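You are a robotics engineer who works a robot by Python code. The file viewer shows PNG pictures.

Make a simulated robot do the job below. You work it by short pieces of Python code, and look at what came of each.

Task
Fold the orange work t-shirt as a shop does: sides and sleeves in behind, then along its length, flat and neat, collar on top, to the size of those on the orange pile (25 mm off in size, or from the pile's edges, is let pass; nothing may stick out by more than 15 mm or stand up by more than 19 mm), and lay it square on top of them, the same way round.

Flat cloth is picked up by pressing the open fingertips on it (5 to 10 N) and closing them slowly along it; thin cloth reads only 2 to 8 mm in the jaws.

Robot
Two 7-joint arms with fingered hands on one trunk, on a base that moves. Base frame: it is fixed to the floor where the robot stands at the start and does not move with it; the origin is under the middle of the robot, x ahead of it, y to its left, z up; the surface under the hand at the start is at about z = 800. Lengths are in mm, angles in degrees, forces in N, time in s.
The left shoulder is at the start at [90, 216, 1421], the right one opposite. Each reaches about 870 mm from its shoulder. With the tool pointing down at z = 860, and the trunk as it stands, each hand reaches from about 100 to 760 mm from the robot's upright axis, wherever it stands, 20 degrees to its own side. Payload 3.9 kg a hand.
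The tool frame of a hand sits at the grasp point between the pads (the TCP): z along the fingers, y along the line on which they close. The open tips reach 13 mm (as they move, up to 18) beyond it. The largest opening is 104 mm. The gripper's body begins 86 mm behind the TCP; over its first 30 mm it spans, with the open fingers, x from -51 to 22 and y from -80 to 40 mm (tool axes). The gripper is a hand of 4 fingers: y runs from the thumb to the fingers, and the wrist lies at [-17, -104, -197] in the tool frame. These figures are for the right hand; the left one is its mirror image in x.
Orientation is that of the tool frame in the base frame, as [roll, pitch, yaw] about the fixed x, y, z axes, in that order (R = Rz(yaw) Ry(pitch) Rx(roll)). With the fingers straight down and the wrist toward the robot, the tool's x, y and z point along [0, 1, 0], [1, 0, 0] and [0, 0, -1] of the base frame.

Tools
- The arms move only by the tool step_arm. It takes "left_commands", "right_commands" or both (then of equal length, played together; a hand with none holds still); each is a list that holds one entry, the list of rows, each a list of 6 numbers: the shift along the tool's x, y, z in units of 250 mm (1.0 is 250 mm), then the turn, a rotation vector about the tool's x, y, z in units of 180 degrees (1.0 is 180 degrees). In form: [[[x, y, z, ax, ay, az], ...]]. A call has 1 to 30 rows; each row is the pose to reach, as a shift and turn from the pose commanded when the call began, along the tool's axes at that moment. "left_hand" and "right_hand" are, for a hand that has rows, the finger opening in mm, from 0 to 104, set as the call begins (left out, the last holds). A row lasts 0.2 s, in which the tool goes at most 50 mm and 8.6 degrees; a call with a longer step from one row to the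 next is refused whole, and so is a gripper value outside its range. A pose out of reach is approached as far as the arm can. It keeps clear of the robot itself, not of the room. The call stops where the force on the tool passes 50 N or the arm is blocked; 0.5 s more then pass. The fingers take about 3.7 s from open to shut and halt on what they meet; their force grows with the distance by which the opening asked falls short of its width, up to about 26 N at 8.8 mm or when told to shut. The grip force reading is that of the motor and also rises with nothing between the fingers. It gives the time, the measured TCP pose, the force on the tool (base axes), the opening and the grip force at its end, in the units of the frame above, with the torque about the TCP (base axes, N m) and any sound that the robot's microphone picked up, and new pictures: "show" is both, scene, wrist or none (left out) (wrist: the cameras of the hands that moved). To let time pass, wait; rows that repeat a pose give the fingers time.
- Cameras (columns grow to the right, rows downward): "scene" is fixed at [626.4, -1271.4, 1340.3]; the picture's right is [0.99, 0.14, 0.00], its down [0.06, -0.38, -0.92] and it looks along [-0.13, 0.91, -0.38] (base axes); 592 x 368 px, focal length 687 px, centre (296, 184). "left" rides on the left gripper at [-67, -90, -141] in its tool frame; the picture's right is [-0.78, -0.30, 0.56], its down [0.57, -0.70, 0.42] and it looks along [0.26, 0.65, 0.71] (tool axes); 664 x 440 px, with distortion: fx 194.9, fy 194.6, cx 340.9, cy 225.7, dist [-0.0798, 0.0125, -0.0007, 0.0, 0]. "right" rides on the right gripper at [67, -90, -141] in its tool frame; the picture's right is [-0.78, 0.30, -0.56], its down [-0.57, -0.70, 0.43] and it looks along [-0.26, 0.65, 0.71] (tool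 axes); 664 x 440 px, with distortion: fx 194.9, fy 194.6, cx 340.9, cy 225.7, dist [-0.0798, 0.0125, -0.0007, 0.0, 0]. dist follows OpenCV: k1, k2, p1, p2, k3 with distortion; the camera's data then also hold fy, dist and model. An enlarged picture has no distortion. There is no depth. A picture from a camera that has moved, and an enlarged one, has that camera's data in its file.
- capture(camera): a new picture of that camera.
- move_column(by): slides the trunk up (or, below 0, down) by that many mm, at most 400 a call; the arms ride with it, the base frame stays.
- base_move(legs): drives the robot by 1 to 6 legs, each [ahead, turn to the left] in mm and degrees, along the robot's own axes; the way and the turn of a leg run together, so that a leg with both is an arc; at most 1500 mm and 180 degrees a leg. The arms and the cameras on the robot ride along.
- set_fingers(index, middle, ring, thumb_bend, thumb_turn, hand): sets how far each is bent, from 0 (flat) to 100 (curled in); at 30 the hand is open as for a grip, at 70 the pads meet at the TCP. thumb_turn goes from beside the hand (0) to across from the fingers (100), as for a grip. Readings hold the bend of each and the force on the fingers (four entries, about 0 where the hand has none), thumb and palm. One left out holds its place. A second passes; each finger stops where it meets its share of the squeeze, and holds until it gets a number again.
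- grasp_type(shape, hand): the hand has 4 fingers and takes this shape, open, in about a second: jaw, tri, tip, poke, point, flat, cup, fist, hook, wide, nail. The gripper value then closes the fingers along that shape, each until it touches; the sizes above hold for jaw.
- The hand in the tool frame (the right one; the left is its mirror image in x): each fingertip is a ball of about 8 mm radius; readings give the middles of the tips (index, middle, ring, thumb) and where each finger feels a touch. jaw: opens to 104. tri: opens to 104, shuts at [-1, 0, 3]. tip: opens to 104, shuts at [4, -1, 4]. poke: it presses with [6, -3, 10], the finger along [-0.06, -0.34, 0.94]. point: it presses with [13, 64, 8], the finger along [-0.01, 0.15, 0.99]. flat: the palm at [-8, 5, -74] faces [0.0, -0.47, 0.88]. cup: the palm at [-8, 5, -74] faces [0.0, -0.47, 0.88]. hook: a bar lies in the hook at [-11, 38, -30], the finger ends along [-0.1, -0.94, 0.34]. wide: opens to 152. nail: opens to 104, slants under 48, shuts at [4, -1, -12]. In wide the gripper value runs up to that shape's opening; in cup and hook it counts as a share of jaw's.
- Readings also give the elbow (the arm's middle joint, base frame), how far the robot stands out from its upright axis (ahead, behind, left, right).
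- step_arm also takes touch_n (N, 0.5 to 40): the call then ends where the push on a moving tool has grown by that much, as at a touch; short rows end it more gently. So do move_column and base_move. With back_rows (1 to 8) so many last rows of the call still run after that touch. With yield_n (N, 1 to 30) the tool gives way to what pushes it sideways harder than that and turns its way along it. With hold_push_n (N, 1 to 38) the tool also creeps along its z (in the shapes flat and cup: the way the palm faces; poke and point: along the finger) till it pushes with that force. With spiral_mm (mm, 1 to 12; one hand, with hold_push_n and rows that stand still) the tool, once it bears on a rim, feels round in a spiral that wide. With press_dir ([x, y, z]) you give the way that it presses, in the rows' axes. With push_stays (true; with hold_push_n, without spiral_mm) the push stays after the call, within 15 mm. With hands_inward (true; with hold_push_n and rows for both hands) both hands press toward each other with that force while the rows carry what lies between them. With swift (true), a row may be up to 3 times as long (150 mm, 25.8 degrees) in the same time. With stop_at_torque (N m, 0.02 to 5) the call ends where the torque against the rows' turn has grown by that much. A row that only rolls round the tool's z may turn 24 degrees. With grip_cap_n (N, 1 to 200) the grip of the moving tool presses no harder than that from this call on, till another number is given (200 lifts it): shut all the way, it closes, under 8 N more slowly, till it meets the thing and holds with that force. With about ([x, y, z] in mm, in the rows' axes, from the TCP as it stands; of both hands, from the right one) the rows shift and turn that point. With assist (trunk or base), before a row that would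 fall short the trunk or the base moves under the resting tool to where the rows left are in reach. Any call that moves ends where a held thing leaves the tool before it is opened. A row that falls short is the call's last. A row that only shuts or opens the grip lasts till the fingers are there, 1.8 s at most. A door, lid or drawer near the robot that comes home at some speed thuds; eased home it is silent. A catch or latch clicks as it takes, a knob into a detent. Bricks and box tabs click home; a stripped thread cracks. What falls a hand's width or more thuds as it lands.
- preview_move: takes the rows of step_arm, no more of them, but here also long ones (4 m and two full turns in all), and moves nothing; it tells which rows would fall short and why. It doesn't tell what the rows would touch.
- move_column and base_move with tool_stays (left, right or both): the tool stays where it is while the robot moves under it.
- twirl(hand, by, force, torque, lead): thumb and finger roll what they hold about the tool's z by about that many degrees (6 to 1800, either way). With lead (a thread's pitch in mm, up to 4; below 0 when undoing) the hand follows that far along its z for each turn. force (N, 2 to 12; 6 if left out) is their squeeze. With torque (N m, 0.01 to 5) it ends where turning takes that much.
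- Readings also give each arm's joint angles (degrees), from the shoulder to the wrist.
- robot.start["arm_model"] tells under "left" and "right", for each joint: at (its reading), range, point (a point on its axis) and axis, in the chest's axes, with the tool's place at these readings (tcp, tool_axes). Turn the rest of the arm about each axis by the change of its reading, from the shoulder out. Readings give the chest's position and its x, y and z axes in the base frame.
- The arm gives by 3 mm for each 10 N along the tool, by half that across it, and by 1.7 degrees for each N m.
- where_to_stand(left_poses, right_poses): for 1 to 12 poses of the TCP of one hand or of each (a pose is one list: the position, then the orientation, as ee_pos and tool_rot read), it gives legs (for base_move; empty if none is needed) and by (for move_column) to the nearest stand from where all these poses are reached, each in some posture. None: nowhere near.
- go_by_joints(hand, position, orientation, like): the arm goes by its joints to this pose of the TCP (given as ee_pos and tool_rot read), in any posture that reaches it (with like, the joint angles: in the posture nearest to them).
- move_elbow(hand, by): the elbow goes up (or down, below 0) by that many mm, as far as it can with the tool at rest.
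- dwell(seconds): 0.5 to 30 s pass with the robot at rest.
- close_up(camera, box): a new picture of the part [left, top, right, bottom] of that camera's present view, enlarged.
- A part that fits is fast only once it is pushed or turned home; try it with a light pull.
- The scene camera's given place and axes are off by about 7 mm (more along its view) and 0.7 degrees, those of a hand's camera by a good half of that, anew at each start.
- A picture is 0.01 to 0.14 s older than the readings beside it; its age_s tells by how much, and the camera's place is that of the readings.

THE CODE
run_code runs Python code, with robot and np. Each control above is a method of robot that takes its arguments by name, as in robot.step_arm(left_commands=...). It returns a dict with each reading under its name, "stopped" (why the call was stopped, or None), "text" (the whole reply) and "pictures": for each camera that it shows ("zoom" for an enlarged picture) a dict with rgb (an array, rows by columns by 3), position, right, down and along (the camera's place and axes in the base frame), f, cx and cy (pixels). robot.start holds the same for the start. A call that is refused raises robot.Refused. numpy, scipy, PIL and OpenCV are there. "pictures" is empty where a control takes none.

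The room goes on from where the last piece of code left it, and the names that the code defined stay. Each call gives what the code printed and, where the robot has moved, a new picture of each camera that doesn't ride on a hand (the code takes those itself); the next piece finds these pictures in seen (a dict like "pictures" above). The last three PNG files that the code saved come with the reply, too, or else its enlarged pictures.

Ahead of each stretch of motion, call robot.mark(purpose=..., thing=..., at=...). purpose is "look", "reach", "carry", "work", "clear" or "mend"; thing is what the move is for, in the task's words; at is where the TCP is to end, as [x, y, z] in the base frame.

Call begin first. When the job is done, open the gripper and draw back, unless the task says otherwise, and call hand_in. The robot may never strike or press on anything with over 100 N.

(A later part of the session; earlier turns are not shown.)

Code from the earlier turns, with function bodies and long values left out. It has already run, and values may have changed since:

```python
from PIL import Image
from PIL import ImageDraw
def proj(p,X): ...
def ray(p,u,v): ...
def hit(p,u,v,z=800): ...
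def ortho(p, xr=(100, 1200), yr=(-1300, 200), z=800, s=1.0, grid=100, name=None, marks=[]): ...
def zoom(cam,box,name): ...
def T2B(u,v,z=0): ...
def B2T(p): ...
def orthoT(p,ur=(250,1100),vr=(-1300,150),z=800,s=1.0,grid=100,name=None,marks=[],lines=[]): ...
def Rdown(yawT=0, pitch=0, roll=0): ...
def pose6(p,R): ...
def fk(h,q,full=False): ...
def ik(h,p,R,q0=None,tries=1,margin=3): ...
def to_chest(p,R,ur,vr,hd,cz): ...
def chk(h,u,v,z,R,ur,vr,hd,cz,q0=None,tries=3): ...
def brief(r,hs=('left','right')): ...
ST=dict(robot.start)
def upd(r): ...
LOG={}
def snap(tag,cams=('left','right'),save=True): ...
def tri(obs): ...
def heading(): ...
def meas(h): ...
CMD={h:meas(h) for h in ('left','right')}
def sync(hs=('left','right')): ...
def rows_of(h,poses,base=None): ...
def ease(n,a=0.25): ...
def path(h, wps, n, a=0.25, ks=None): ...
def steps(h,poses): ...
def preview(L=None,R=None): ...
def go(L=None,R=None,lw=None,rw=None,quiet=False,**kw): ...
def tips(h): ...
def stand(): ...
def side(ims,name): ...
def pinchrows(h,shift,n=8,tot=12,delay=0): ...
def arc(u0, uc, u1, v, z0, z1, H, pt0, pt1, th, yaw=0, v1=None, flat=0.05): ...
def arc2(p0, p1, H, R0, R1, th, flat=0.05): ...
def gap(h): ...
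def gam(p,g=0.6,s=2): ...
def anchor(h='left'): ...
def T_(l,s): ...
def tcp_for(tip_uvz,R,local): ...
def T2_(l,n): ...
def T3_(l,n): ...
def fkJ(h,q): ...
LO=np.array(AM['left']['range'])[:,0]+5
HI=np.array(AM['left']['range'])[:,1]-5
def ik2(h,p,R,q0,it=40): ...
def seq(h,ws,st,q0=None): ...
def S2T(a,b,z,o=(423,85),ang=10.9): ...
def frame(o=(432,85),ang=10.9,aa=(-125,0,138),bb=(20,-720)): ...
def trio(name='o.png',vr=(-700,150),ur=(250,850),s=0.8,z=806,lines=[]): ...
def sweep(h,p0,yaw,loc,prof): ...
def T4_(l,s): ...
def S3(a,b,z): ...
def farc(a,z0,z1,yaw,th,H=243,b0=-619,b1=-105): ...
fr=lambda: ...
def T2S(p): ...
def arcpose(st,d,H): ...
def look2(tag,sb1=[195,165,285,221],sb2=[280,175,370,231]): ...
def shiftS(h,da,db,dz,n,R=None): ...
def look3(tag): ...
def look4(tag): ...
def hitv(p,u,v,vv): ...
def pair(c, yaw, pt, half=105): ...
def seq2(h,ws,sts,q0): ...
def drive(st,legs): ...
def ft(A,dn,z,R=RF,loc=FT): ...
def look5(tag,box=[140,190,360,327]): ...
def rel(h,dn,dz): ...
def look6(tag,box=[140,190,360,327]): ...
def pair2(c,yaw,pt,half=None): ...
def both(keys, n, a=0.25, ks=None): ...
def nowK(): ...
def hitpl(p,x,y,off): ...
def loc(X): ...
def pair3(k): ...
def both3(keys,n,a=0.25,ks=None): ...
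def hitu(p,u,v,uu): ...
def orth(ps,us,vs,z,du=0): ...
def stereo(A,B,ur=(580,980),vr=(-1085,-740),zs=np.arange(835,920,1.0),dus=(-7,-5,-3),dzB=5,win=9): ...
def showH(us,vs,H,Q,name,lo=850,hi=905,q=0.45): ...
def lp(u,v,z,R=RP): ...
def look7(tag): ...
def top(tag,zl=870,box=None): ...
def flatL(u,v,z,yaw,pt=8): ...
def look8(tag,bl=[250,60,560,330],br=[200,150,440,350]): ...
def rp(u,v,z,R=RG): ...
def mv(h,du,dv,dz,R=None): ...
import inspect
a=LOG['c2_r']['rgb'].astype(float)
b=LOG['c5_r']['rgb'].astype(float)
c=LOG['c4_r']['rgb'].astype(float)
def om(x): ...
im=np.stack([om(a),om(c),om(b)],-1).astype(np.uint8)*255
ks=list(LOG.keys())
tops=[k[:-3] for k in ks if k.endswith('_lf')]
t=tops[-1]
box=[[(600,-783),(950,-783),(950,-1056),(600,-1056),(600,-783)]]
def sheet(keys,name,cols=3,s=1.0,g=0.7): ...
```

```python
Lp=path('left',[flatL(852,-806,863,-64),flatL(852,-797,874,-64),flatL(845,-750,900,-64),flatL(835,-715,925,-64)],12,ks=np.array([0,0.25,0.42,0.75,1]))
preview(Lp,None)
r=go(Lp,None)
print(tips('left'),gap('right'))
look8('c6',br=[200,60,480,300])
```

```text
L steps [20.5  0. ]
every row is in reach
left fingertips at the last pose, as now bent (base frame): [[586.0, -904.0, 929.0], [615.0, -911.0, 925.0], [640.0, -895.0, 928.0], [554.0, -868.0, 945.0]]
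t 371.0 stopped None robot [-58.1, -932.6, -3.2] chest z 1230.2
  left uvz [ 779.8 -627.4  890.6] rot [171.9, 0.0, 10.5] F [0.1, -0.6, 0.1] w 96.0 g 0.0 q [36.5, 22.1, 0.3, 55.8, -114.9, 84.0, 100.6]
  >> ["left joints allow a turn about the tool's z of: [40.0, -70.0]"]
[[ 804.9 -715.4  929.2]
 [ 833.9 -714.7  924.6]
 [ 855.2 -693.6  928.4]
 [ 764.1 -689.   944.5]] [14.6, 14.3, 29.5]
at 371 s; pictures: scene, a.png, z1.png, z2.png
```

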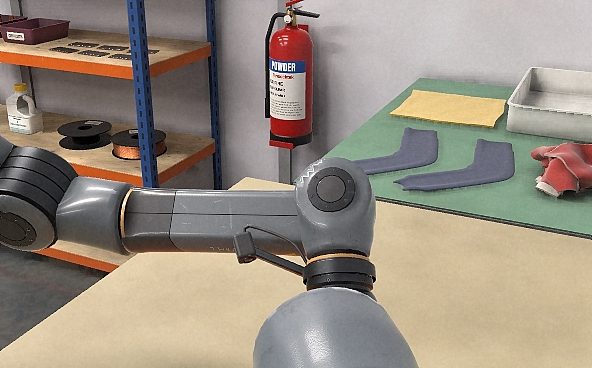

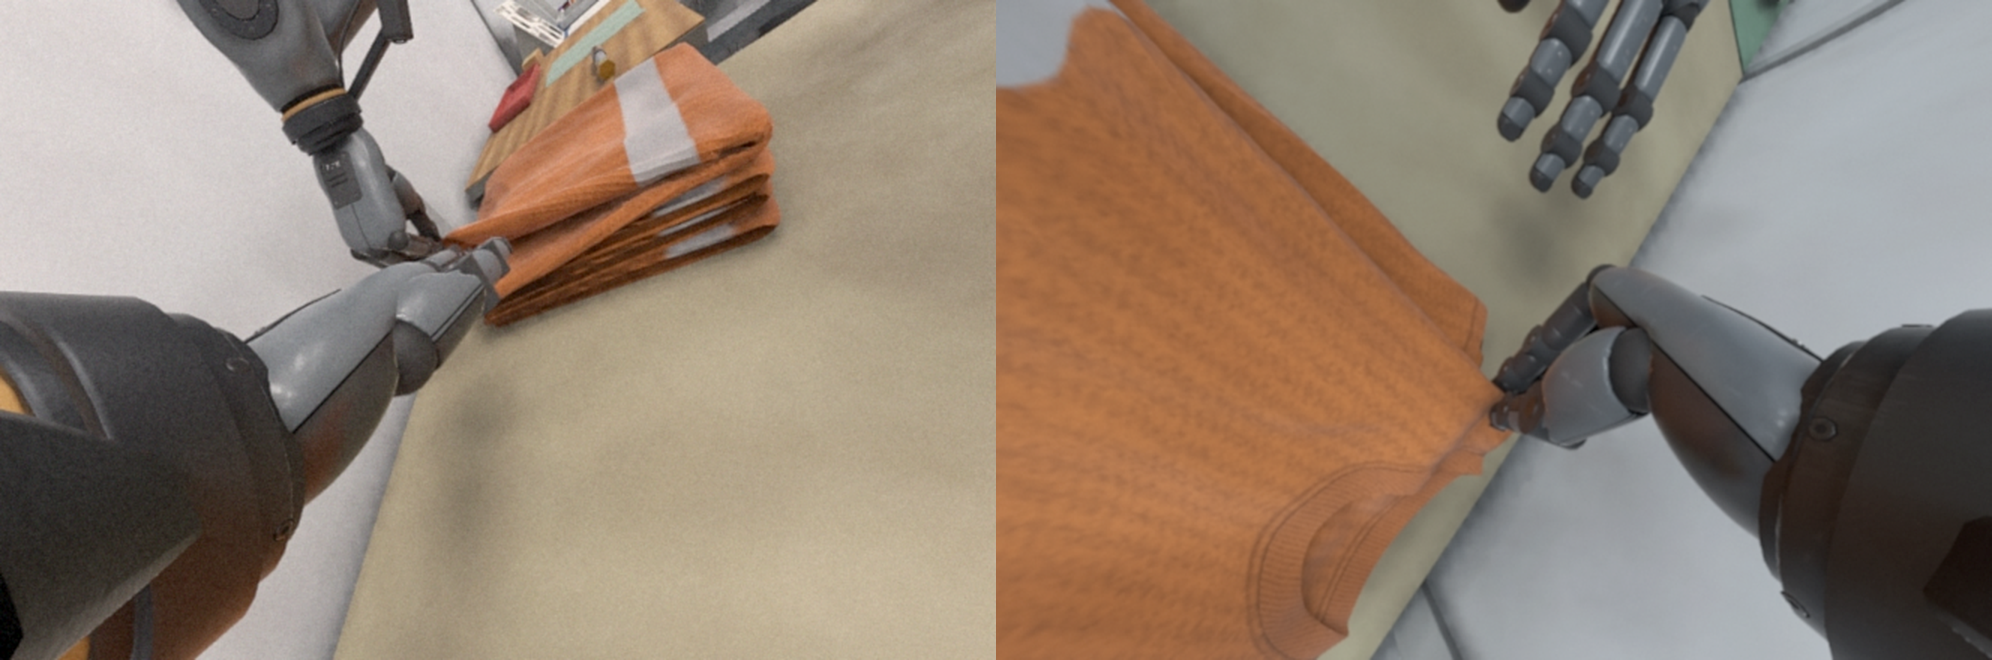

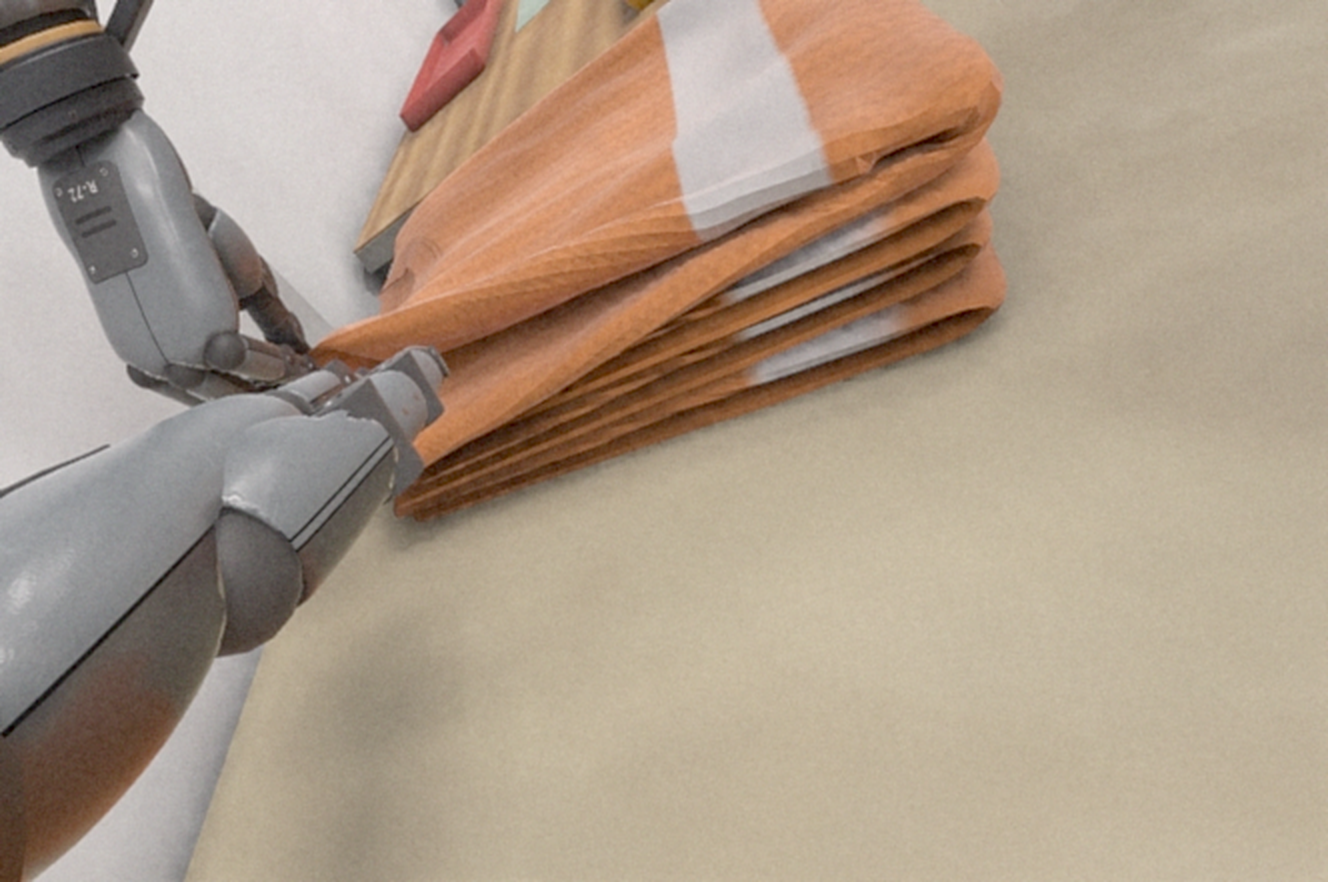

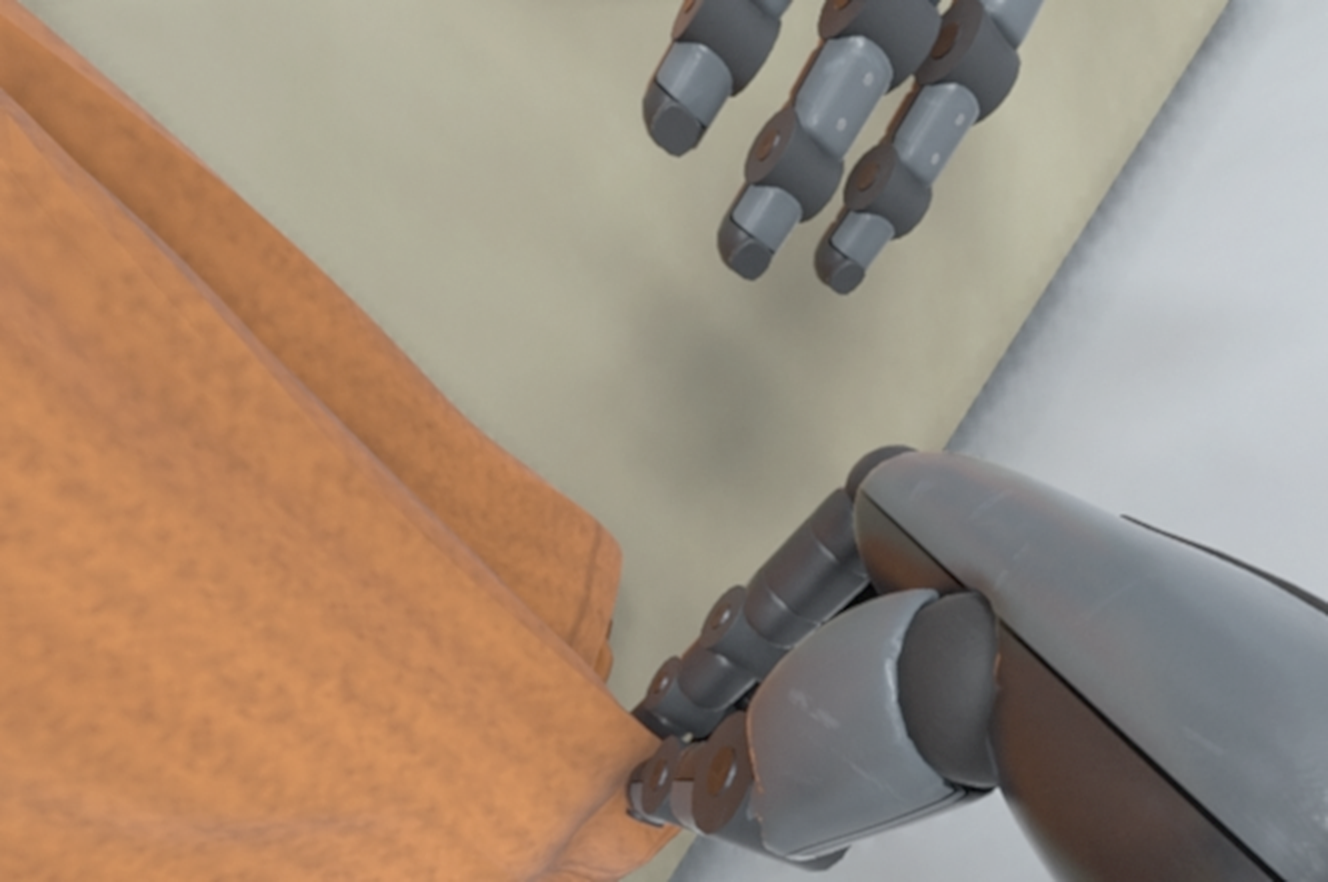

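```python
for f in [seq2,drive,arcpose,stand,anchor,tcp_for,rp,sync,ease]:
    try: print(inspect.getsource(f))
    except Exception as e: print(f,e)
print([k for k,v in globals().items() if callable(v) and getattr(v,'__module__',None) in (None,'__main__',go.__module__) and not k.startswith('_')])
print(ST['chest position'],ST['trunk travel left (down, up)'],ST['stands out'],B2T(ST['left_elbow']),B2T(ST['right_elbow']))
print([B2T(hit(LOG['c6_r'],x/2,y/2,863)).round()[:2] for x,y in [(200,170),(330,290),(440,390),(590,515),(620,552),(612,618)]])
```

```text
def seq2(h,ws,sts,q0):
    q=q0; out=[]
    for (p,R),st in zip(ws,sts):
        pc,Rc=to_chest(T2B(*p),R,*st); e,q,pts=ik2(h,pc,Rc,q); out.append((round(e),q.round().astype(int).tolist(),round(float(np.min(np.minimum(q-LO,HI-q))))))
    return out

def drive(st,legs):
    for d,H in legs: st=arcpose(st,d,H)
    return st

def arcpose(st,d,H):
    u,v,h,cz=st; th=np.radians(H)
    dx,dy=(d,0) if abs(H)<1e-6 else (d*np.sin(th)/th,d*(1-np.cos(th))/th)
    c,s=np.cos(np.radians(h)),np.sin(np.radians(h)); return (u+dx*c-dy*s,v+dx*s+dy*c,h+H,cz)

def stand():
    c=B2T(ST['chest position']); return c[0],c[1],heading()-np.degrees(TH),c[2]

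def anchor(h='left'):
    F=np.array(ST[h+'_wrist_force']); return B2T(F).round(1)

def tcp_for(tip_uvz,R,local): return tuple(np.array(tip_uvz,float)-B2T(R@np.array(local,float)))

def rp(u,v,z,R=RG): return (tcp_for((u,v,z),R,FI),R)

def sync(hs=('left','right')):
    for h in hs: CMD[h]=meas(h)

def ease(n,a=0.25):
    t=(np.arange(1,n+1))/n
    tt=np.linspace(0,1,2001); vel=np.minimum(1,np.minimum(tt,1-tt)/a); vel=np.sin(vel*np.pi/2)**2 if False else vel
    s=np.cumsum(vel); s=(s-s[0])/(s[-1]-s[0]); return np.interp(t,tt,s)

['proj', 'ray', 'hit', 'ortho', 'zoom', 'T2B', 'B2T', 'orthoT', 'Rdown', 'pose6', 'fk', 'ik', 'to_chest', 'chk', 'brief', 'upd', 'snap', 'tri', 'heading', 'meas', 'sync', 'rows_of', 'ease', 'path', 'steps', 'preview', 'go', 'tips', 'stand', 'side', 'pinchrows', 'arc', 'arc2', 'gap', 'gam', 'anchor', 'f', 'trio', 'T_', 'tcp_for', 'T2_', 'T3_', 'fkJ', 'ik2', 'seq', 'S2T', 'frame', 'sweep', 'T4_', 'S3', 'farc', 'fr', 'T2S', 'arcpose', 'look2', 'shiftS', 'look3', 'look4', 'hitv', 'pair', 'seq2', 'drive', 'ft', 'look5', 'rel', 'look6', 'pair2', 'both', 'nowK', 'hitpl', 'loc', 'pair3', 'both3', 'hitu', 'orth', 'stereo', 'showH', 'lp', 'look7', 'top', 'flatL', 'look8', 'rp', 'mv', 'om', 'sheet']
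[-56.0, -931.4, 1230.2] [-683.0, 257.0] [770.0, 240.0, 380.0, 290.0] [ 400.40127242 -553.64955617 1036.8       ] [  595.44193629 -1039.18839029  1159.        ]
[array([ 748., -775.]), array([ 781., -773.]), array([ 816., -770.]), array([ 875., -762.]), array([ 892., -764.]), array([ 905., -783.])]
at 371 s; pictures: none, as the robot has not moved
```

```python
qL=np.array(ST['left_joint angles'],float); qR=np.array(ST['right_joint angles'],float)
st0=stand(); print(st0,qL,qR,LO,HI)
for hd in (12,0,-8,-15):
  for cz in (1230,1190):
    st=(st0[0],st0[1],hd,cz)
    for yl,pl,rl in [(-60,-15,10),(-60,0,0),(-75,0,10),(-45,-10,0)]:
        ws=[((850,-900,990),Rdown(yl,pl,rl)),((925,-1072,930),Rdown(yl,pl,rl)),((925,-1072,872),Rdown(yl,pl,rl)),((920,-985,985),Rdown(yl,pl+30,rl))]
        o=seq2('left',ws,[st]*4,qL); print(hd,cz,'L',(yl,pl,rl),[(x[0],x[2]) for x in o],o[2][1])
    for yr,pr,rr in [(60,20,0),(80,20,0),(80,20,-12)]:
        ws=[((850,-950,990),Rdown(yr,0,rr)),((830,-1120,950),Rdown(yr,pr,rr)),((850,-1028,866),Rdown(yr,pr,rr)),((850,-1078,872),Rdown(yr,pr,rr))]
        o=seq2('right',ws,[st]*4,qR); print(hd,cz,'R',(yr,pr,rr),[(x[0],x[2]) for x in o],o[2][1])
```

```text
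(np.float64(193.34962519010352), np.float64(-912.8296020829114), np.float64(12.034885113490713), np.float64(1230.2)) [  36.5   22.1    0.3   55.8 -114.9   84.   100.6] [  69.6   13.3  -34.3   31.2 -133.3   70.   117.8] [ -61.  -18. -142.   25. -159. -110. -167.] [165. 142. 142. 139. 159. 110. 167.]
12 1230 L (-60, -15, 10) [(0, 11), (93, 0), (103, 0), (0, 4)] [96, -12, -142, 25, -8, 27, 132]
12 1230 L (-60, 0, 0) [(0, 20), (72, 0), (83, 0), (0, 0)] [90, -11, -142, 25, 22, 24, 108]
12 1230 L (-75, 0, 10) [(0, 22), (68, 0), (79, 0), (4, 0)] [90, -11, -142, 25, 25, 25, 88]
12 1230 L (-45, -10, 0) [(0, 10), (86, 0), (97, 0), (0, 21)] [94, -11, -142, 25, -3, 26, 146]
12 1230 R (60, 20, 0) [(0, 21), (0, 51), (0, 55), (0, 54)] [38, 69, -69, 80, -17, 24, 82]
12 1230 R (80, 20, 0) [(0, 44), (0, 44), (0, 35), (0, 33)] [43, 60, -68, 60, -25, 52, 76]
12 1230 R (80, 20, -12) [(0, 46), (0, 56), (0, 50), (0, 48)] [39, 67, -68, 75, -19, 35, 65]
12 1190 L (-60, -15, 10) [(0, 12), (88, 0), (95, 0), (0, 9)] [100, -12, -142, 25, -7, 31, 133]
12 1190 L (-60, 0, 0) [(0, 21), (66, 0), (75, 0), (0, 7)] [94, -10, -142, 25, 20, 27, 113]
12 1190 L (-75, 0, 10) [(0, 24), (62, 0), (71, 0), (0, 0)] [94, -11, -142, 25, 23, 28, 93]
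12 1190 L (-45, -10, 0) [(0, 8), (81, 0), (89, 0), (0, 19)] [98, -10, -142, 25, -2, 29, 148]
12 1190 R (60, 20, 0) [(0, 18), (0, 48), (0, 55), (0, 56)] [42, 74, -70, 84, -19, 24, 88]
12 1190 R (80, 20, 0) [(0, 44), (0, 47), (0, 40), (0, 38)] [45, 65, -67, 65, -26, 52, 81]
12 1190 R (80, 20, -12) [(0, 43), (0, 53), (0, 54), (0, 53)] [41, 72, -68, 79, -21, 35, 71]
0 1230 L (-60, -15, 10) [(0, 14), (55, 0), (65, 0), (0, 20)] [93, -1, -142, 25, -13, 32, 136]
0 1230 L (-60, 0, 0) [(0, 26), (34, 0), (44, 0), (0, 34)] [87, 1, -142, 25, 17, 28, 114]
0 1230 L (-75, 0, 10) [(0, 42), (30, 0), (40, 0), (0, 26)] [87, 0, -142, 25, 19, 29, 94]
0 1230 L (-45, -10, 0) [(0, 0), (52, 0), (62, 0), (0, 18)] [66, -8, -3, 25, -159, 53, 158]
0 1230 R (60, 20, 0) [(0, 29), (0, 52), (0, 42), (0, 42)] [54, 52, -81, 67, -19, 28, 85]
0 1230 R (80, 20, 0) [(0, 28), (0, 30), (0, 19), (0, 16)] [60, 42, -87, 44, -16, 56, 73]
0 1230 R (80, 20, -12) [(0, 42), (0, 46), (0, 35), (0, 34)] [52, 49, -75, 60, -26, 40, 70]
0 1190 L (-60, -15, 10) [(0, 14), (51, 0), (58, 0), (0, 17)] [96, -1, -142, 25, -12, 36, 137]
0 1190 L (-60, 0, 0) [(0, 24), (28, 0), (36, 0), (0, 38)] [91, 2, -142, 25, 15, 32, 118]
0 1190 L (-75, 0, 10) [(0, 39), (25, 0), (33, 0), (0, 30)] [91, 1, -142, 25, 17, 33, 99]
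0 1190 L (-45, -10, 0) [(0, 0), (113, 0), (123, 0), (0, 8)] [69, -12, 19, 25, -159, 59, 153]
0 1190 R (60, 20, 0) [(0, 26), (0, 55), (0, 47), (0, 46)] [57, 56, -81, 72, -23, 28, 92]
0 1190 R (80, 20, 0) [(0, 29), (0, 34), (0, 24), (0, 23)] [59, 45, -76, 49, -28, 57, 81]
0 1190 R (80, 20, -12) [(0, 43), (0, 48), (0, 40), (0, 39)] [55, 53, -74, 65, -28, 40, 75]
-8 1230 L (-60, -15, 10) [(0, 8), (30, 0), (40, 0), (0, 22)] [90, 6, -142, 25, -15, 35, 138]
-8 1230 L (-60, 0, 0) [(0, 20), (8, 0), (18, 0), (0, 46)] [85, 9, -142, 25, 15, 32, 116]
-8 1230 L (-75, 0, 10) [(0, 38), (4, 0), (15, 0), (0, 42)] [85, 8, -142, 25, 17, 32, 97]
-8 1230 L (-45, -10, 0) [(0, 0), (25, 0), (104, 0), (0, 0)] [64, -5, 18, 25, -159, 58, 152]
-8 1230 R (60, 20, 0) [(0, 30), (0, 42), (0, 30), (0, 30)] [60, 38, -83, 55, -23, 33, 87]
-8 1230 R (80, 20, 0) [(0, 13), (0, 19), (0, 0), (0, 0)] [68, 23, -104, 25, 0, 63, 69]
-8 1230 R (80, 20, -12) [(0, 31), (0, 36), (0, 23), (0, 22)] [59, 34, -79, 48, -26, 45, 69]
-8 1190 L (-60, -15, 10) [(0, 8), (26, 0), (33, 0), (0, 17)] [94, 7, -142, 25, -14, 40, 139]
-8 1190 L (-60, 0, 0) [(0, 17), (3, 0), (11, 0), (0, 46)] [89, 10, -142, 25, 12, 36, 120]
-8 1190 L (-75, 0, 10) [(0, 35), (0, 0), (7, 0), (0, 45)] [89, 9, -142, 25, 14, 36, 101]
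-8 1190 L (-45, -10, 0) [(0, 0), (21, 0), (28, 0), (0, 0)] [68, 0, -1, 25, -159, 60, 157]
-8 1190 R (60, 20, 0) [(0, 30), (0, 45), (0, 36), (0, 36)] [63, 42, -82, 61, -27, 33, 94]
-8 1190 R (80, 20, 0) [(0, 15), (0, 22), (0, 9), (0, 6)] [69, 29, -91, 34, -15, 61, 76]
-8 1190 R (80, 20, -12) [(0, 32), (0, 39), (0, 29), (0, 28)] [62, 39, -79, 54, -28, 44, 74]
-15 1230 L (-60, -15, 10) [(0, 4), (8, 0), (18, 0), (0, 29)] [88, 13, -142, 25, -16, 38, 139]
-15 1230 L (-60, 0, 0) [(0, 16), (0, 8), (0, 0), (0, 52)] [80, 19, -124, 25, -9, 35, 124]
-15 1230 L (-75, 0, 10) [(0, 34), (0, 8), (0, 1), (0, 46)] [77, 21, -109, 26, -26, 35, 109]
-15 1230 L (-45, -10, 0) [(0, 0), (3, 0), (13, 0), (0, 0)] [63, 6, 2, 25, -159, 59, 156]
-15 1230 R (60, 20, 0) [(0, 16), (0, 32), (0, 20), (0, 19)] [68, 26, -96, 45, -8, 36, 80]
-15 1230 R (80, 20, 0) [(0, 0), (0, 1), (14, 0), (17, 0)] [78, 11, -142, 25, 40, 63, 61]
-15 1230 R (80, 20, -12) [(0, 18), (0, 25), (0, 9), (0, 6)] [67, 21, -92, 34, -13, 49, 64]
-15 1190 L (-60, -15, 10) [(0, 5), (4, 0), (11, 0), (0, 18)] [92, 14, -142, 25, -16, 43, 140]
-15 1190 L (-60, 0, 0) [(0, 14), (0, 13), (0, 7), (0, 55)] [84, 24, -116, 32, -22, 35, 131]
-15 1190 L (-75, 0, 10) [(0, 32), (0, 12), (0, 6), (0, 47)] [77, 25, -92, 31, -50, 40, 119]
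-15 1190 L (-45, -10, 0) [(0, 0), (1, 0), (4, 0), (0, 43)] [90, 15, -142, 25, -10, 41, 153]
-15 1190 R (60, 20, 0) [(0, 17), (0, 35), (0, 24), (0, 24)] [66, 29, -84, 49, -27, 38, 93]
-15 1190 R (80, 20, 0) [(0, 0), (0, 8), (4, 0), (7, 0)] [81, 12, -142, 25, 40, 66, 65]
-15 1190 R (80, 20, -12) [(0, 19), (0, 28), (0, 18), (0, 16)] [70, 27, -91, 43, -15, 47, 69]
at 371 s; pictures: none, as the robot has not moved
```

```python
print(robot.start.get('stands out'))
robot.mark(purpose='mend',thing='orange work t-shirt: lay the shoulder corner back',at=[float(x) for x in T2B(911,-802,880)])
Rr=path('right',[mv('right',1,8,-25),mv('right',2,10,-41)],9)
Lp=path('left',[((790,-640,985),Rdown(-35,0,0))],9)
preview(Lp,Rr)
r=go(Lp,Rr)
print(tips('right'),gap('right'))
look8('c7',bl=[300,60,664,330],br=[200,100,480,340])
```

```text
[680.0, 240.0, 280.0, 570.0]
L steps [14.1  4.5]
R steps [6.3 0. ]
every row is in reach
left fingertips at the last pose, as now bent (base frame): [[639.0, -910.0, 1009.0], [667.0, -901.0, 1003.0], [683.0, -876.0, 1008.0], [595.0, -896.0, 1031.0]]
right fingertips at the last pose, as now bent (base frame): [[661.0, -1012.0, 873.0], [677.0, -1018.0, 879.0], [693.0, -1020.0, 890.0], [664.0, -1025.0, 882.0]]
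t 373.3 stopped None robot [-58.1, -932.6, -3.2] chest z 1230.9
  left uvz [ 789.5 -639.7  984. ] rot [-180.0, 0.2, 39.7] F [0.4, -0.2, 0.2] w 96.0 g 0.0 q [37.0, 24.8, -2.0, 78.6, -130.8, 84.1, 145.3]
  right uvz [ 911.5 -801.4  881.2] rot [-152.5, 17.7, 168.9] F [-1.1, 0.6, 0.8] w 0.0 g 12.1 q [72.7, 6.9, -32.9, 15.8, -133.6, 61.5, 112.6]
  >> ["left joints allow a turn about the tool's z of: [80.0, -30.0]", "right joints allow a turn about the tool's z of: [40.0, 0.0]"]
[[ 906.8 -801.4  873.4]
 [ 923.3 -801.9  879.5]
 [ 938.8 -798.9  889.7]
 [ 912.8 -811.   882.6]] [14.6, 14.3, 29.5]
at 373 s; pictures: scene, a.png, z1.png, z2.png
```

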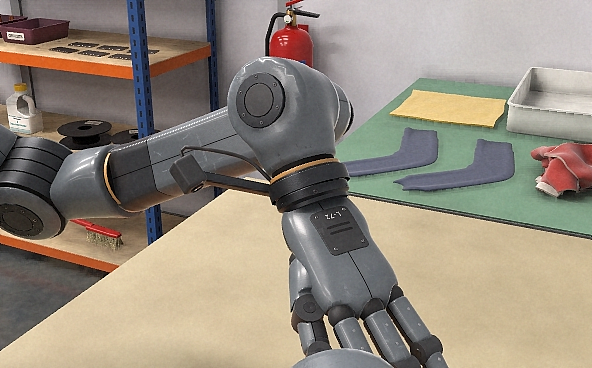

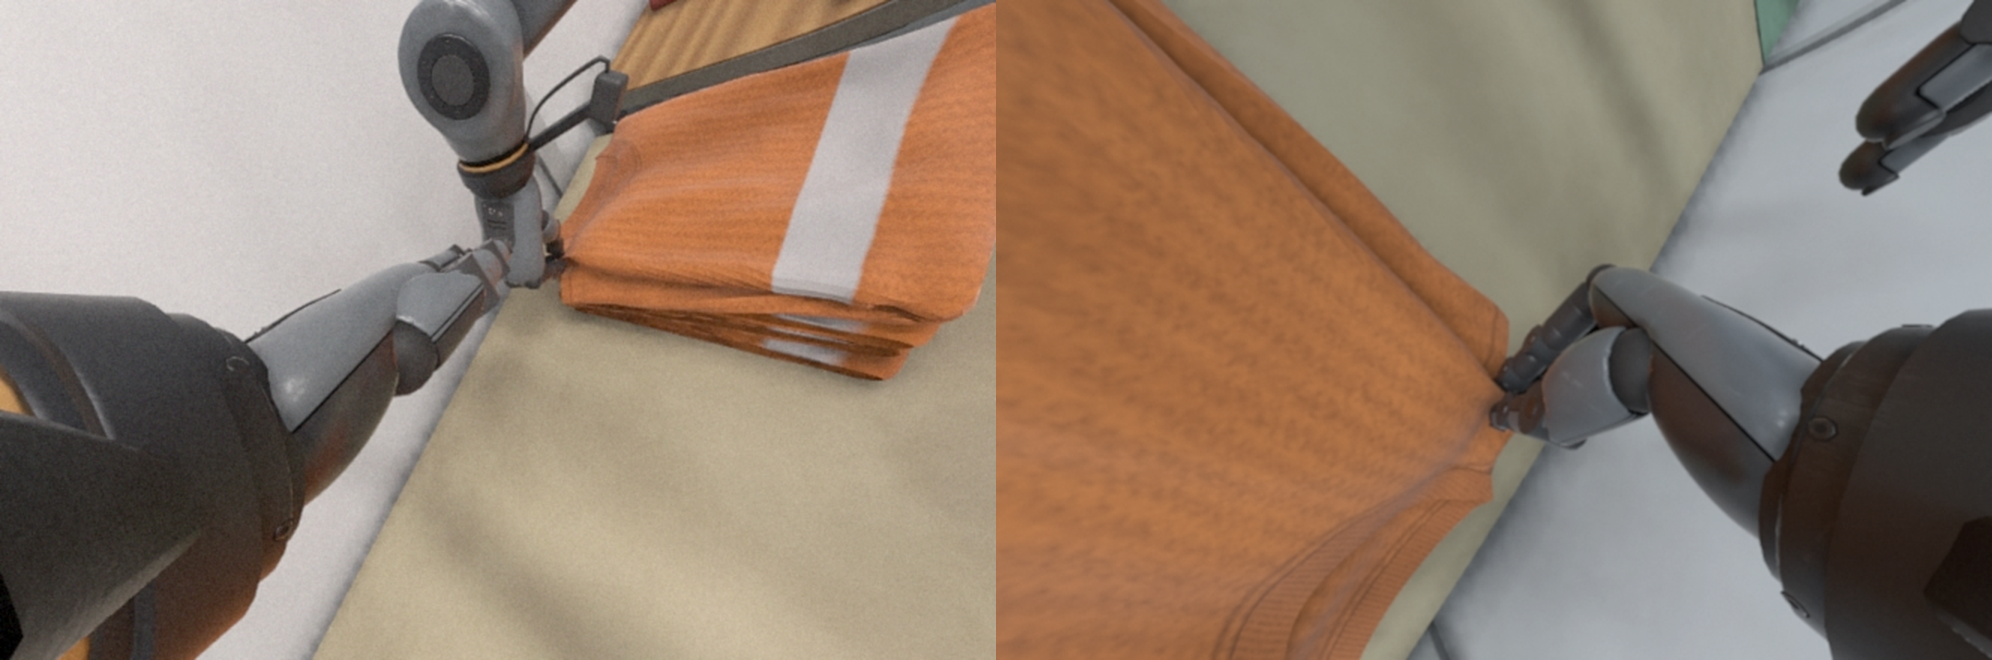

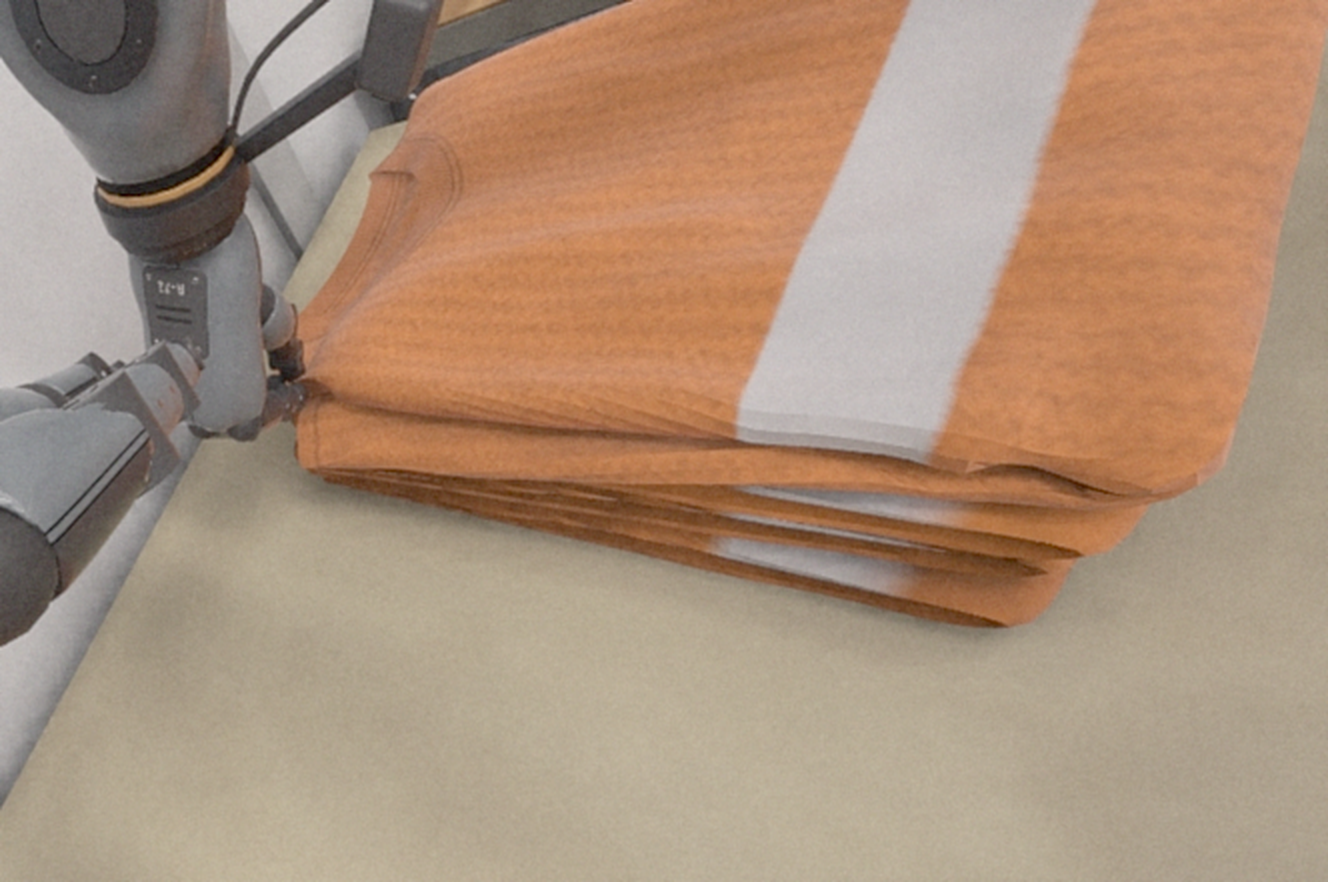

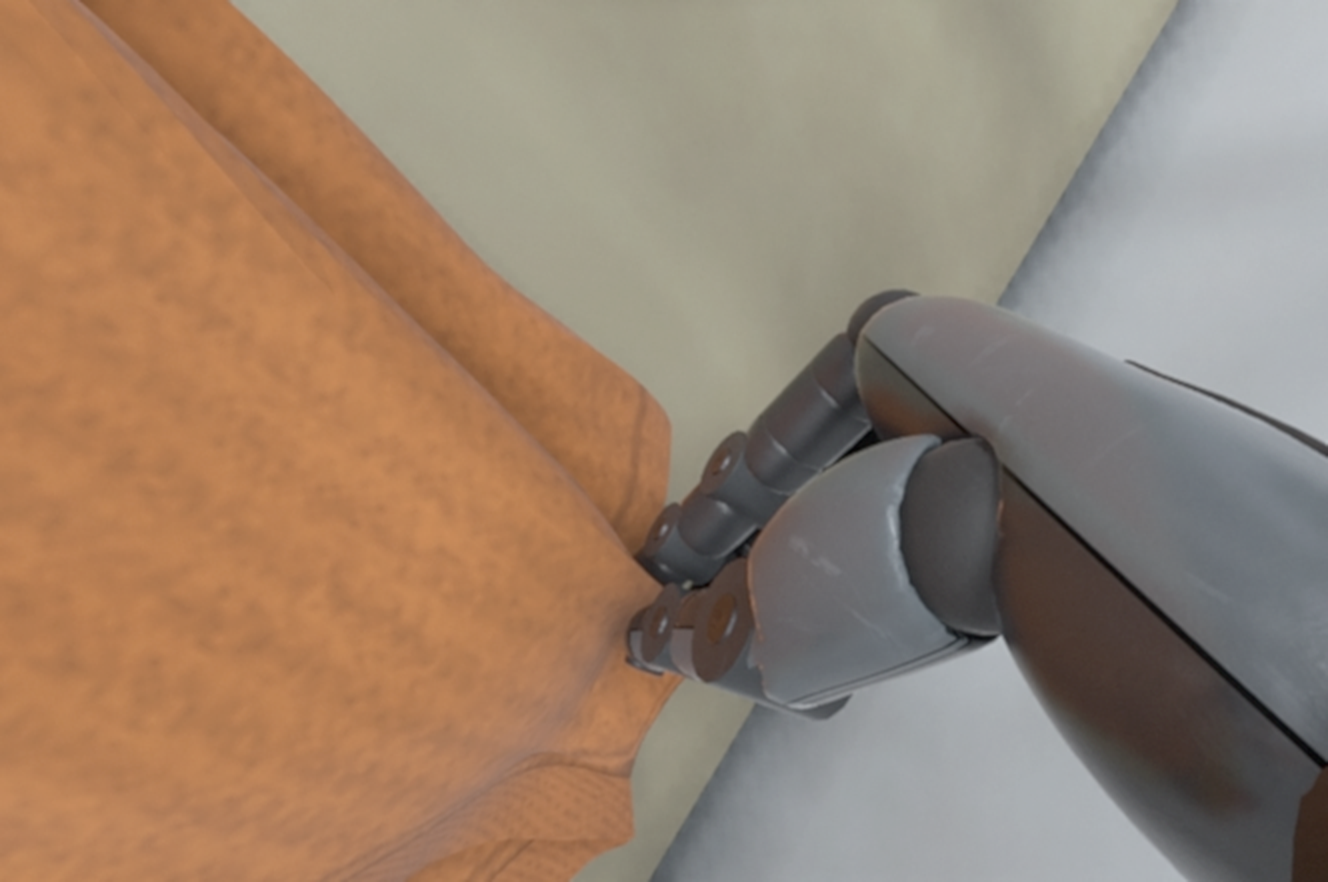

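```python
robot.mark(purpose='clear',thing='orange work t-shirt',at=[float(x) for x in T2B(870,-825,985)])
hold=[CMD['right']]*3
a=path('right',[mv('right',0,1,8)],4,a=0.4)
r=go(None,hold+a,rw=52)
Rr=path('right',[mv('right',-2,1,35),((870,-825,985),Rdown(85,5,-5))],11)
preview(None,Rr)
print(tips('right'))
look8('c8',bl=[300,60,664,330],br=[200,100,480,340])
```

```text
t 375.8 stopped None robot [-58.1, -932.6, -3.2] chest z 1230.9
  right uvz [ 911.9 -800.5  887.9] rot [-152.5, 17.7, 168.9] F [-1.1, 0.8, 0.2] w 51.9 g 0.1 q [72.7, 7.4, -33.3, 17.3, -133.4, 62.6, 113.3]
  >> ["right joints allow a turn about the tool's z of: [40.0, 0.0]"]
R steps [17.6  4.9]
every row is in reach
right fingertips at the last pose, as now bent (base frame): [[622.0, -991.0, 983.0], [642.0, -998.0, 985.0], [661.0, -1006.0, 991.0], [608.0, -1059.0, 979.0]]
[[ 905.4 -773.1  866.6]
 [ 925.3 -771.4  873.1]
 [ 945.  -767.8  882.4]
 [ 909.8 -833.3  900.8]]
at 376 s; pictures: scene, a.png, z1.png, z2.png
```

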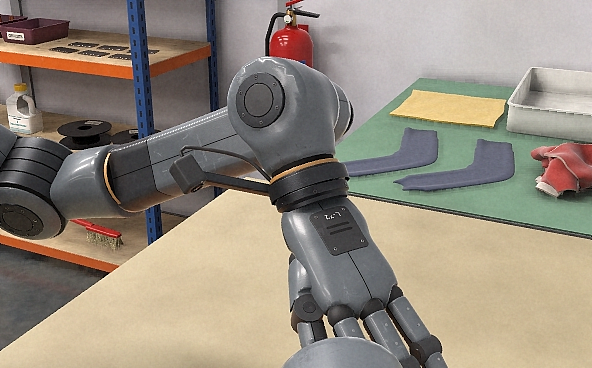

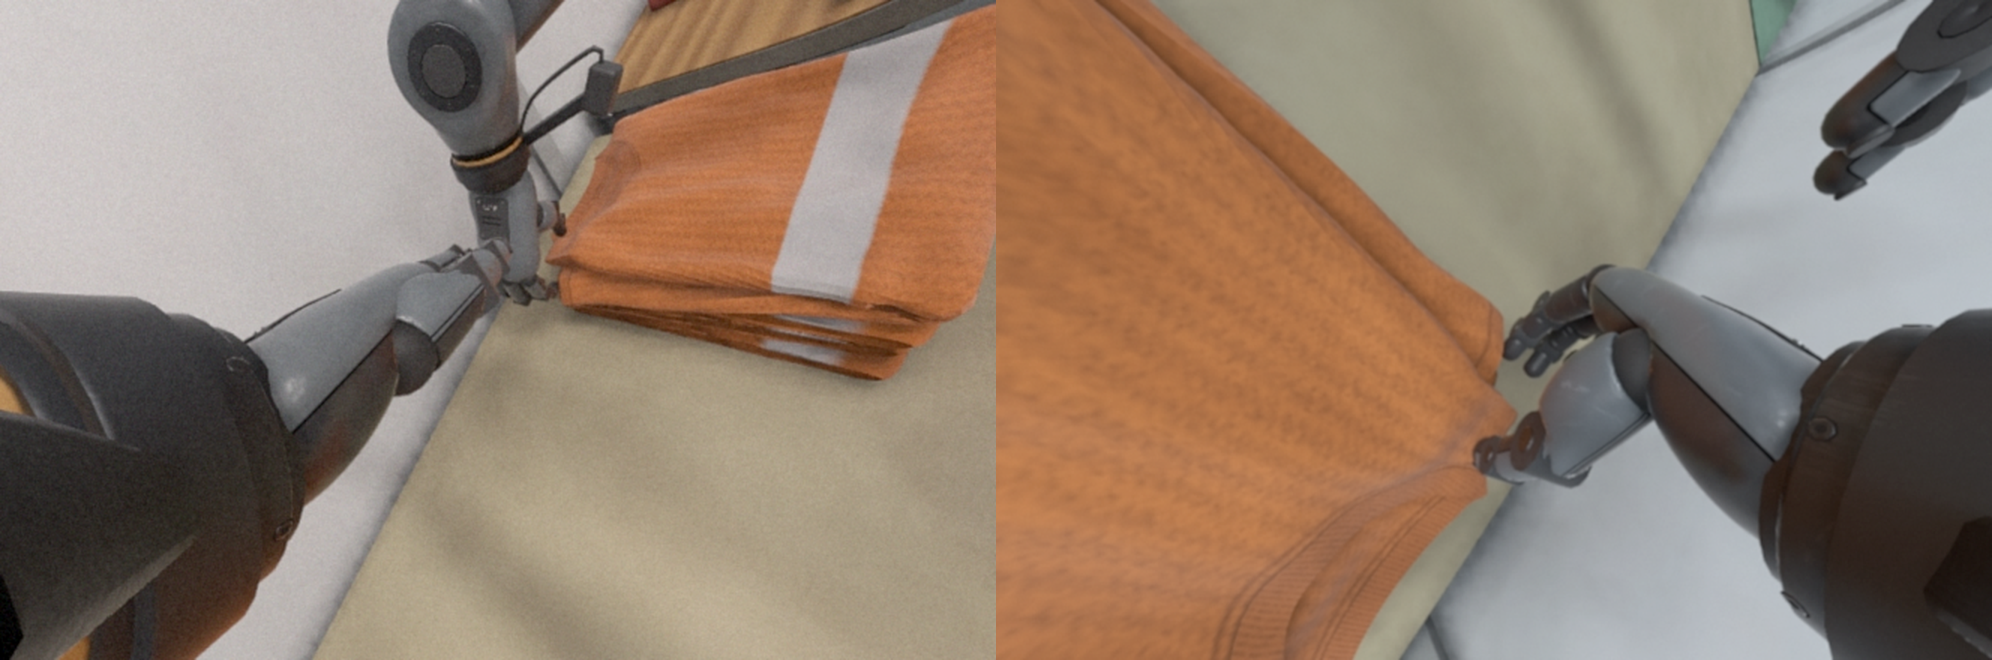

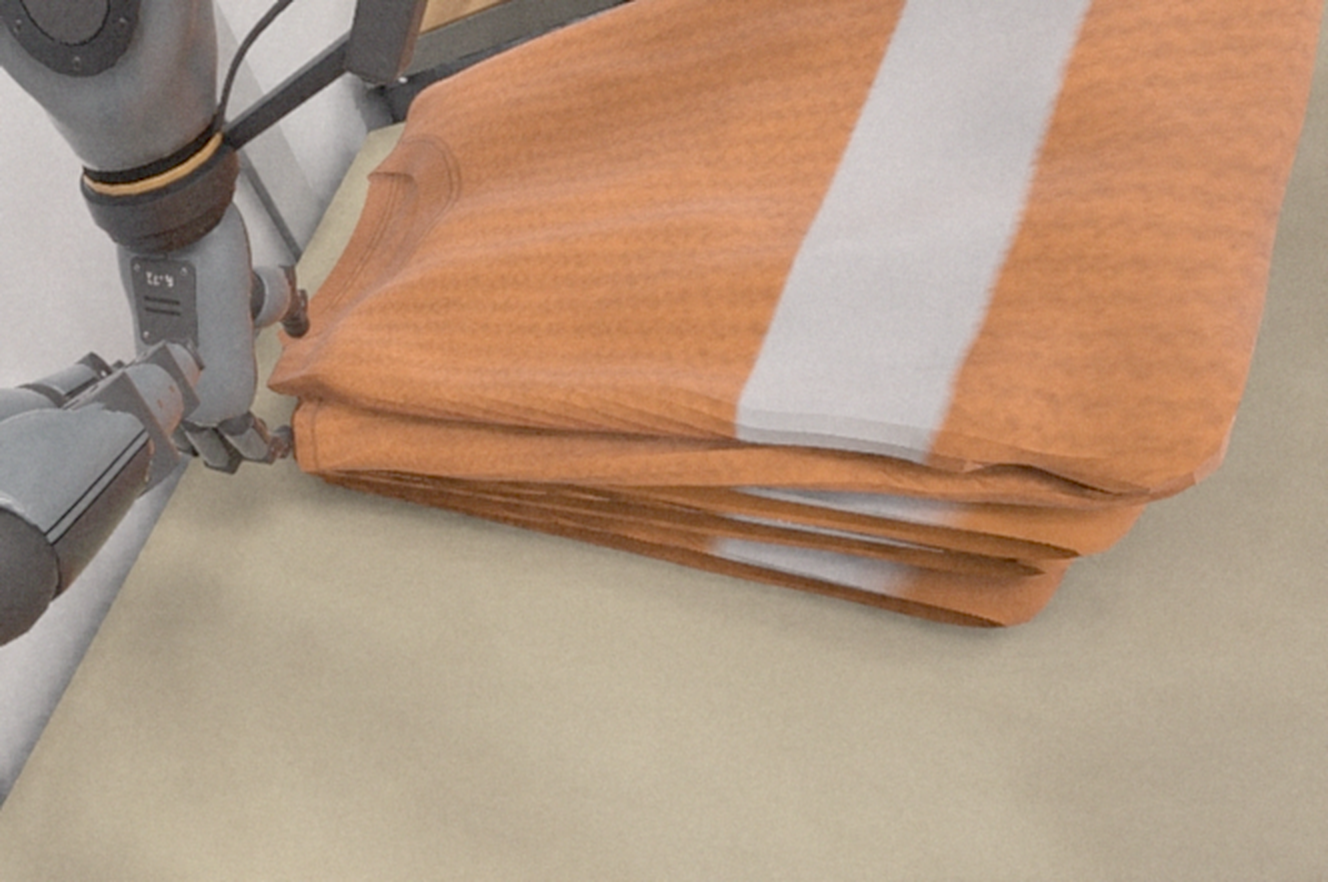

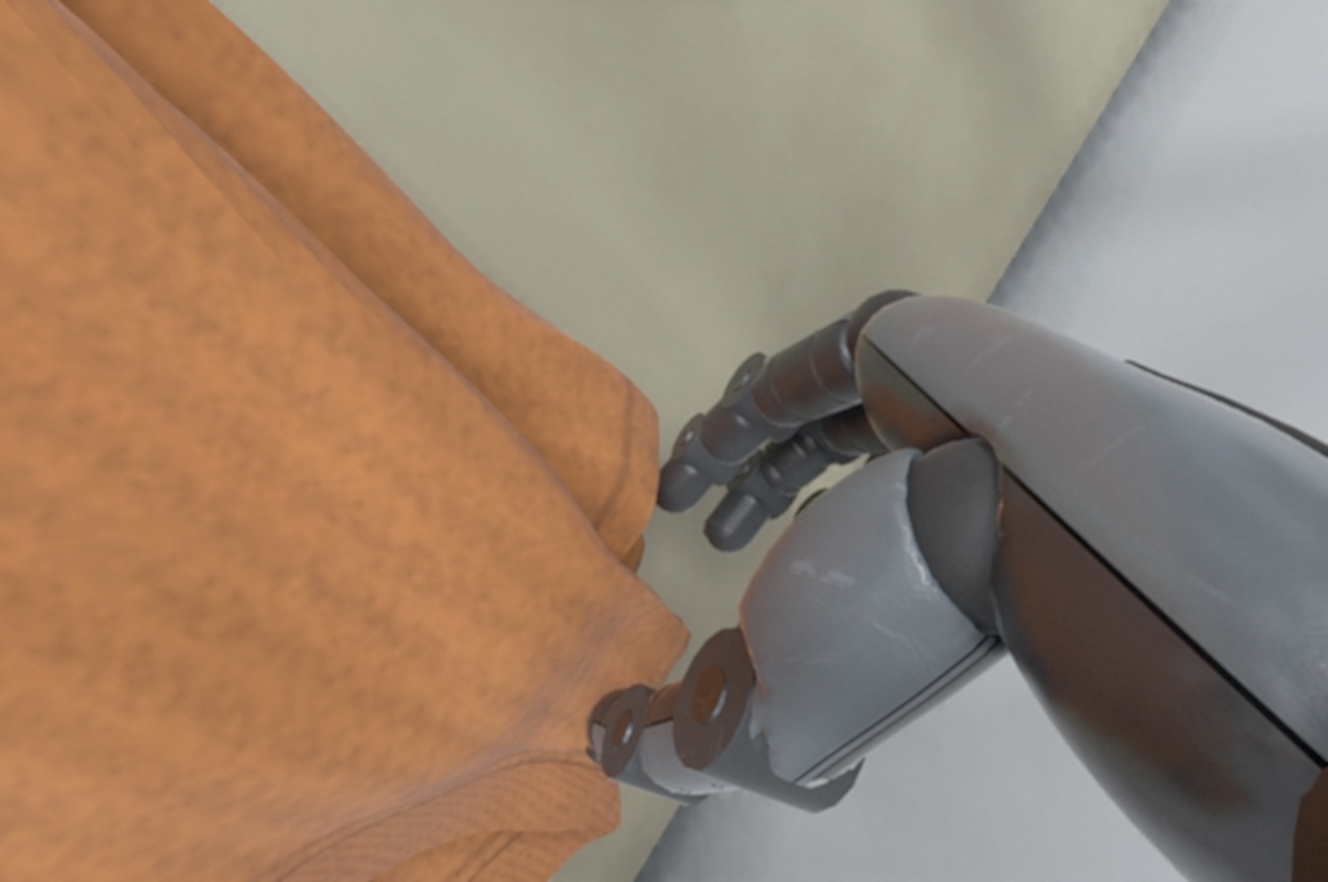

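```python
Rr=path('right',[mv('right',1,1,35),((870,-825,985),Rdown(85,5,-5))],11)
r=go(None,Rr)
robot.mark(purpose='mend',thing='orange work t-shirt: reach its right shoulder corner',at=[float(x) for x in T2B(846,-975,985)])
r=upd(robot.grasp_type(shape='jaw',hand='left'))
r=upd(robot.base_move(legs=[[0,-30]],touch_n=10)); sync(); brief(r); print(stand())
print([l for l in r['text'].split('\n') if not any(l.startswith(k) for k in ('t:','left_','right_'))])
look8('c9',bl=[300,100,560,340],br=[60,60,420,350])
```

```text
t 378.5 stopped None robot [-58.1, -932.6, -3.2] chest z 1231.1
  right uvz [ 870.4 -825.5  985.4] rot [174.8, 4.9, 159.3] F [-0.1, 0.3, -0.2] w 51.9 g 0.1 q [51.9, 23.2, -16.6, 55.4, -111.7, 75.2, 118.7]
  >> ["right joints allow a turn about the tool's z of: [40.0, -40.0]"]
t 384.1 stopped None robot [-57.0, -927.7, -33.6] chest z 1231.1
  left uvz [ 845.7 -976.6  984.2] rot [180.0, 0.1, 9.5] F [0.2, -0.3, 0.3] w 102.7 g 0.1 q [37.0, 24.9, -2.0, 78.7, -130.7, 84.1, 145.2]
  right uvz [  822.7 -1177.6   985.3] rot [174.8, 4.9, 129.1] F [0.1, 0.2, 0.0] w 51.9 g 0.1 q [52.0, 23.2, -16.6, 55.3, -111.7, 75.2, 118.6]
(np.float64(193.14006340407937), np.float64(-913.1984975394278), np.float64(-18.143876764787485), np.float64(1231.1))
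['trunk travel left (down, up): [-684.0, 256.0]', 'robot x, y, heading: [-57.0, -927.7, -33.6]', 'stands out: [740.0, 240.0, 390.0, 360.0]', 'chest position: [-56.3, -931.7, 1231.1]', 'chest axes: [[0.8335, -0.5526, -0.0001], [0.5526, 0.8335, 0.0002], [-0.0001, -0.0002, 1.0]]']
at 384 s; pictures: scene, a.png, z1.png, z2.png
```

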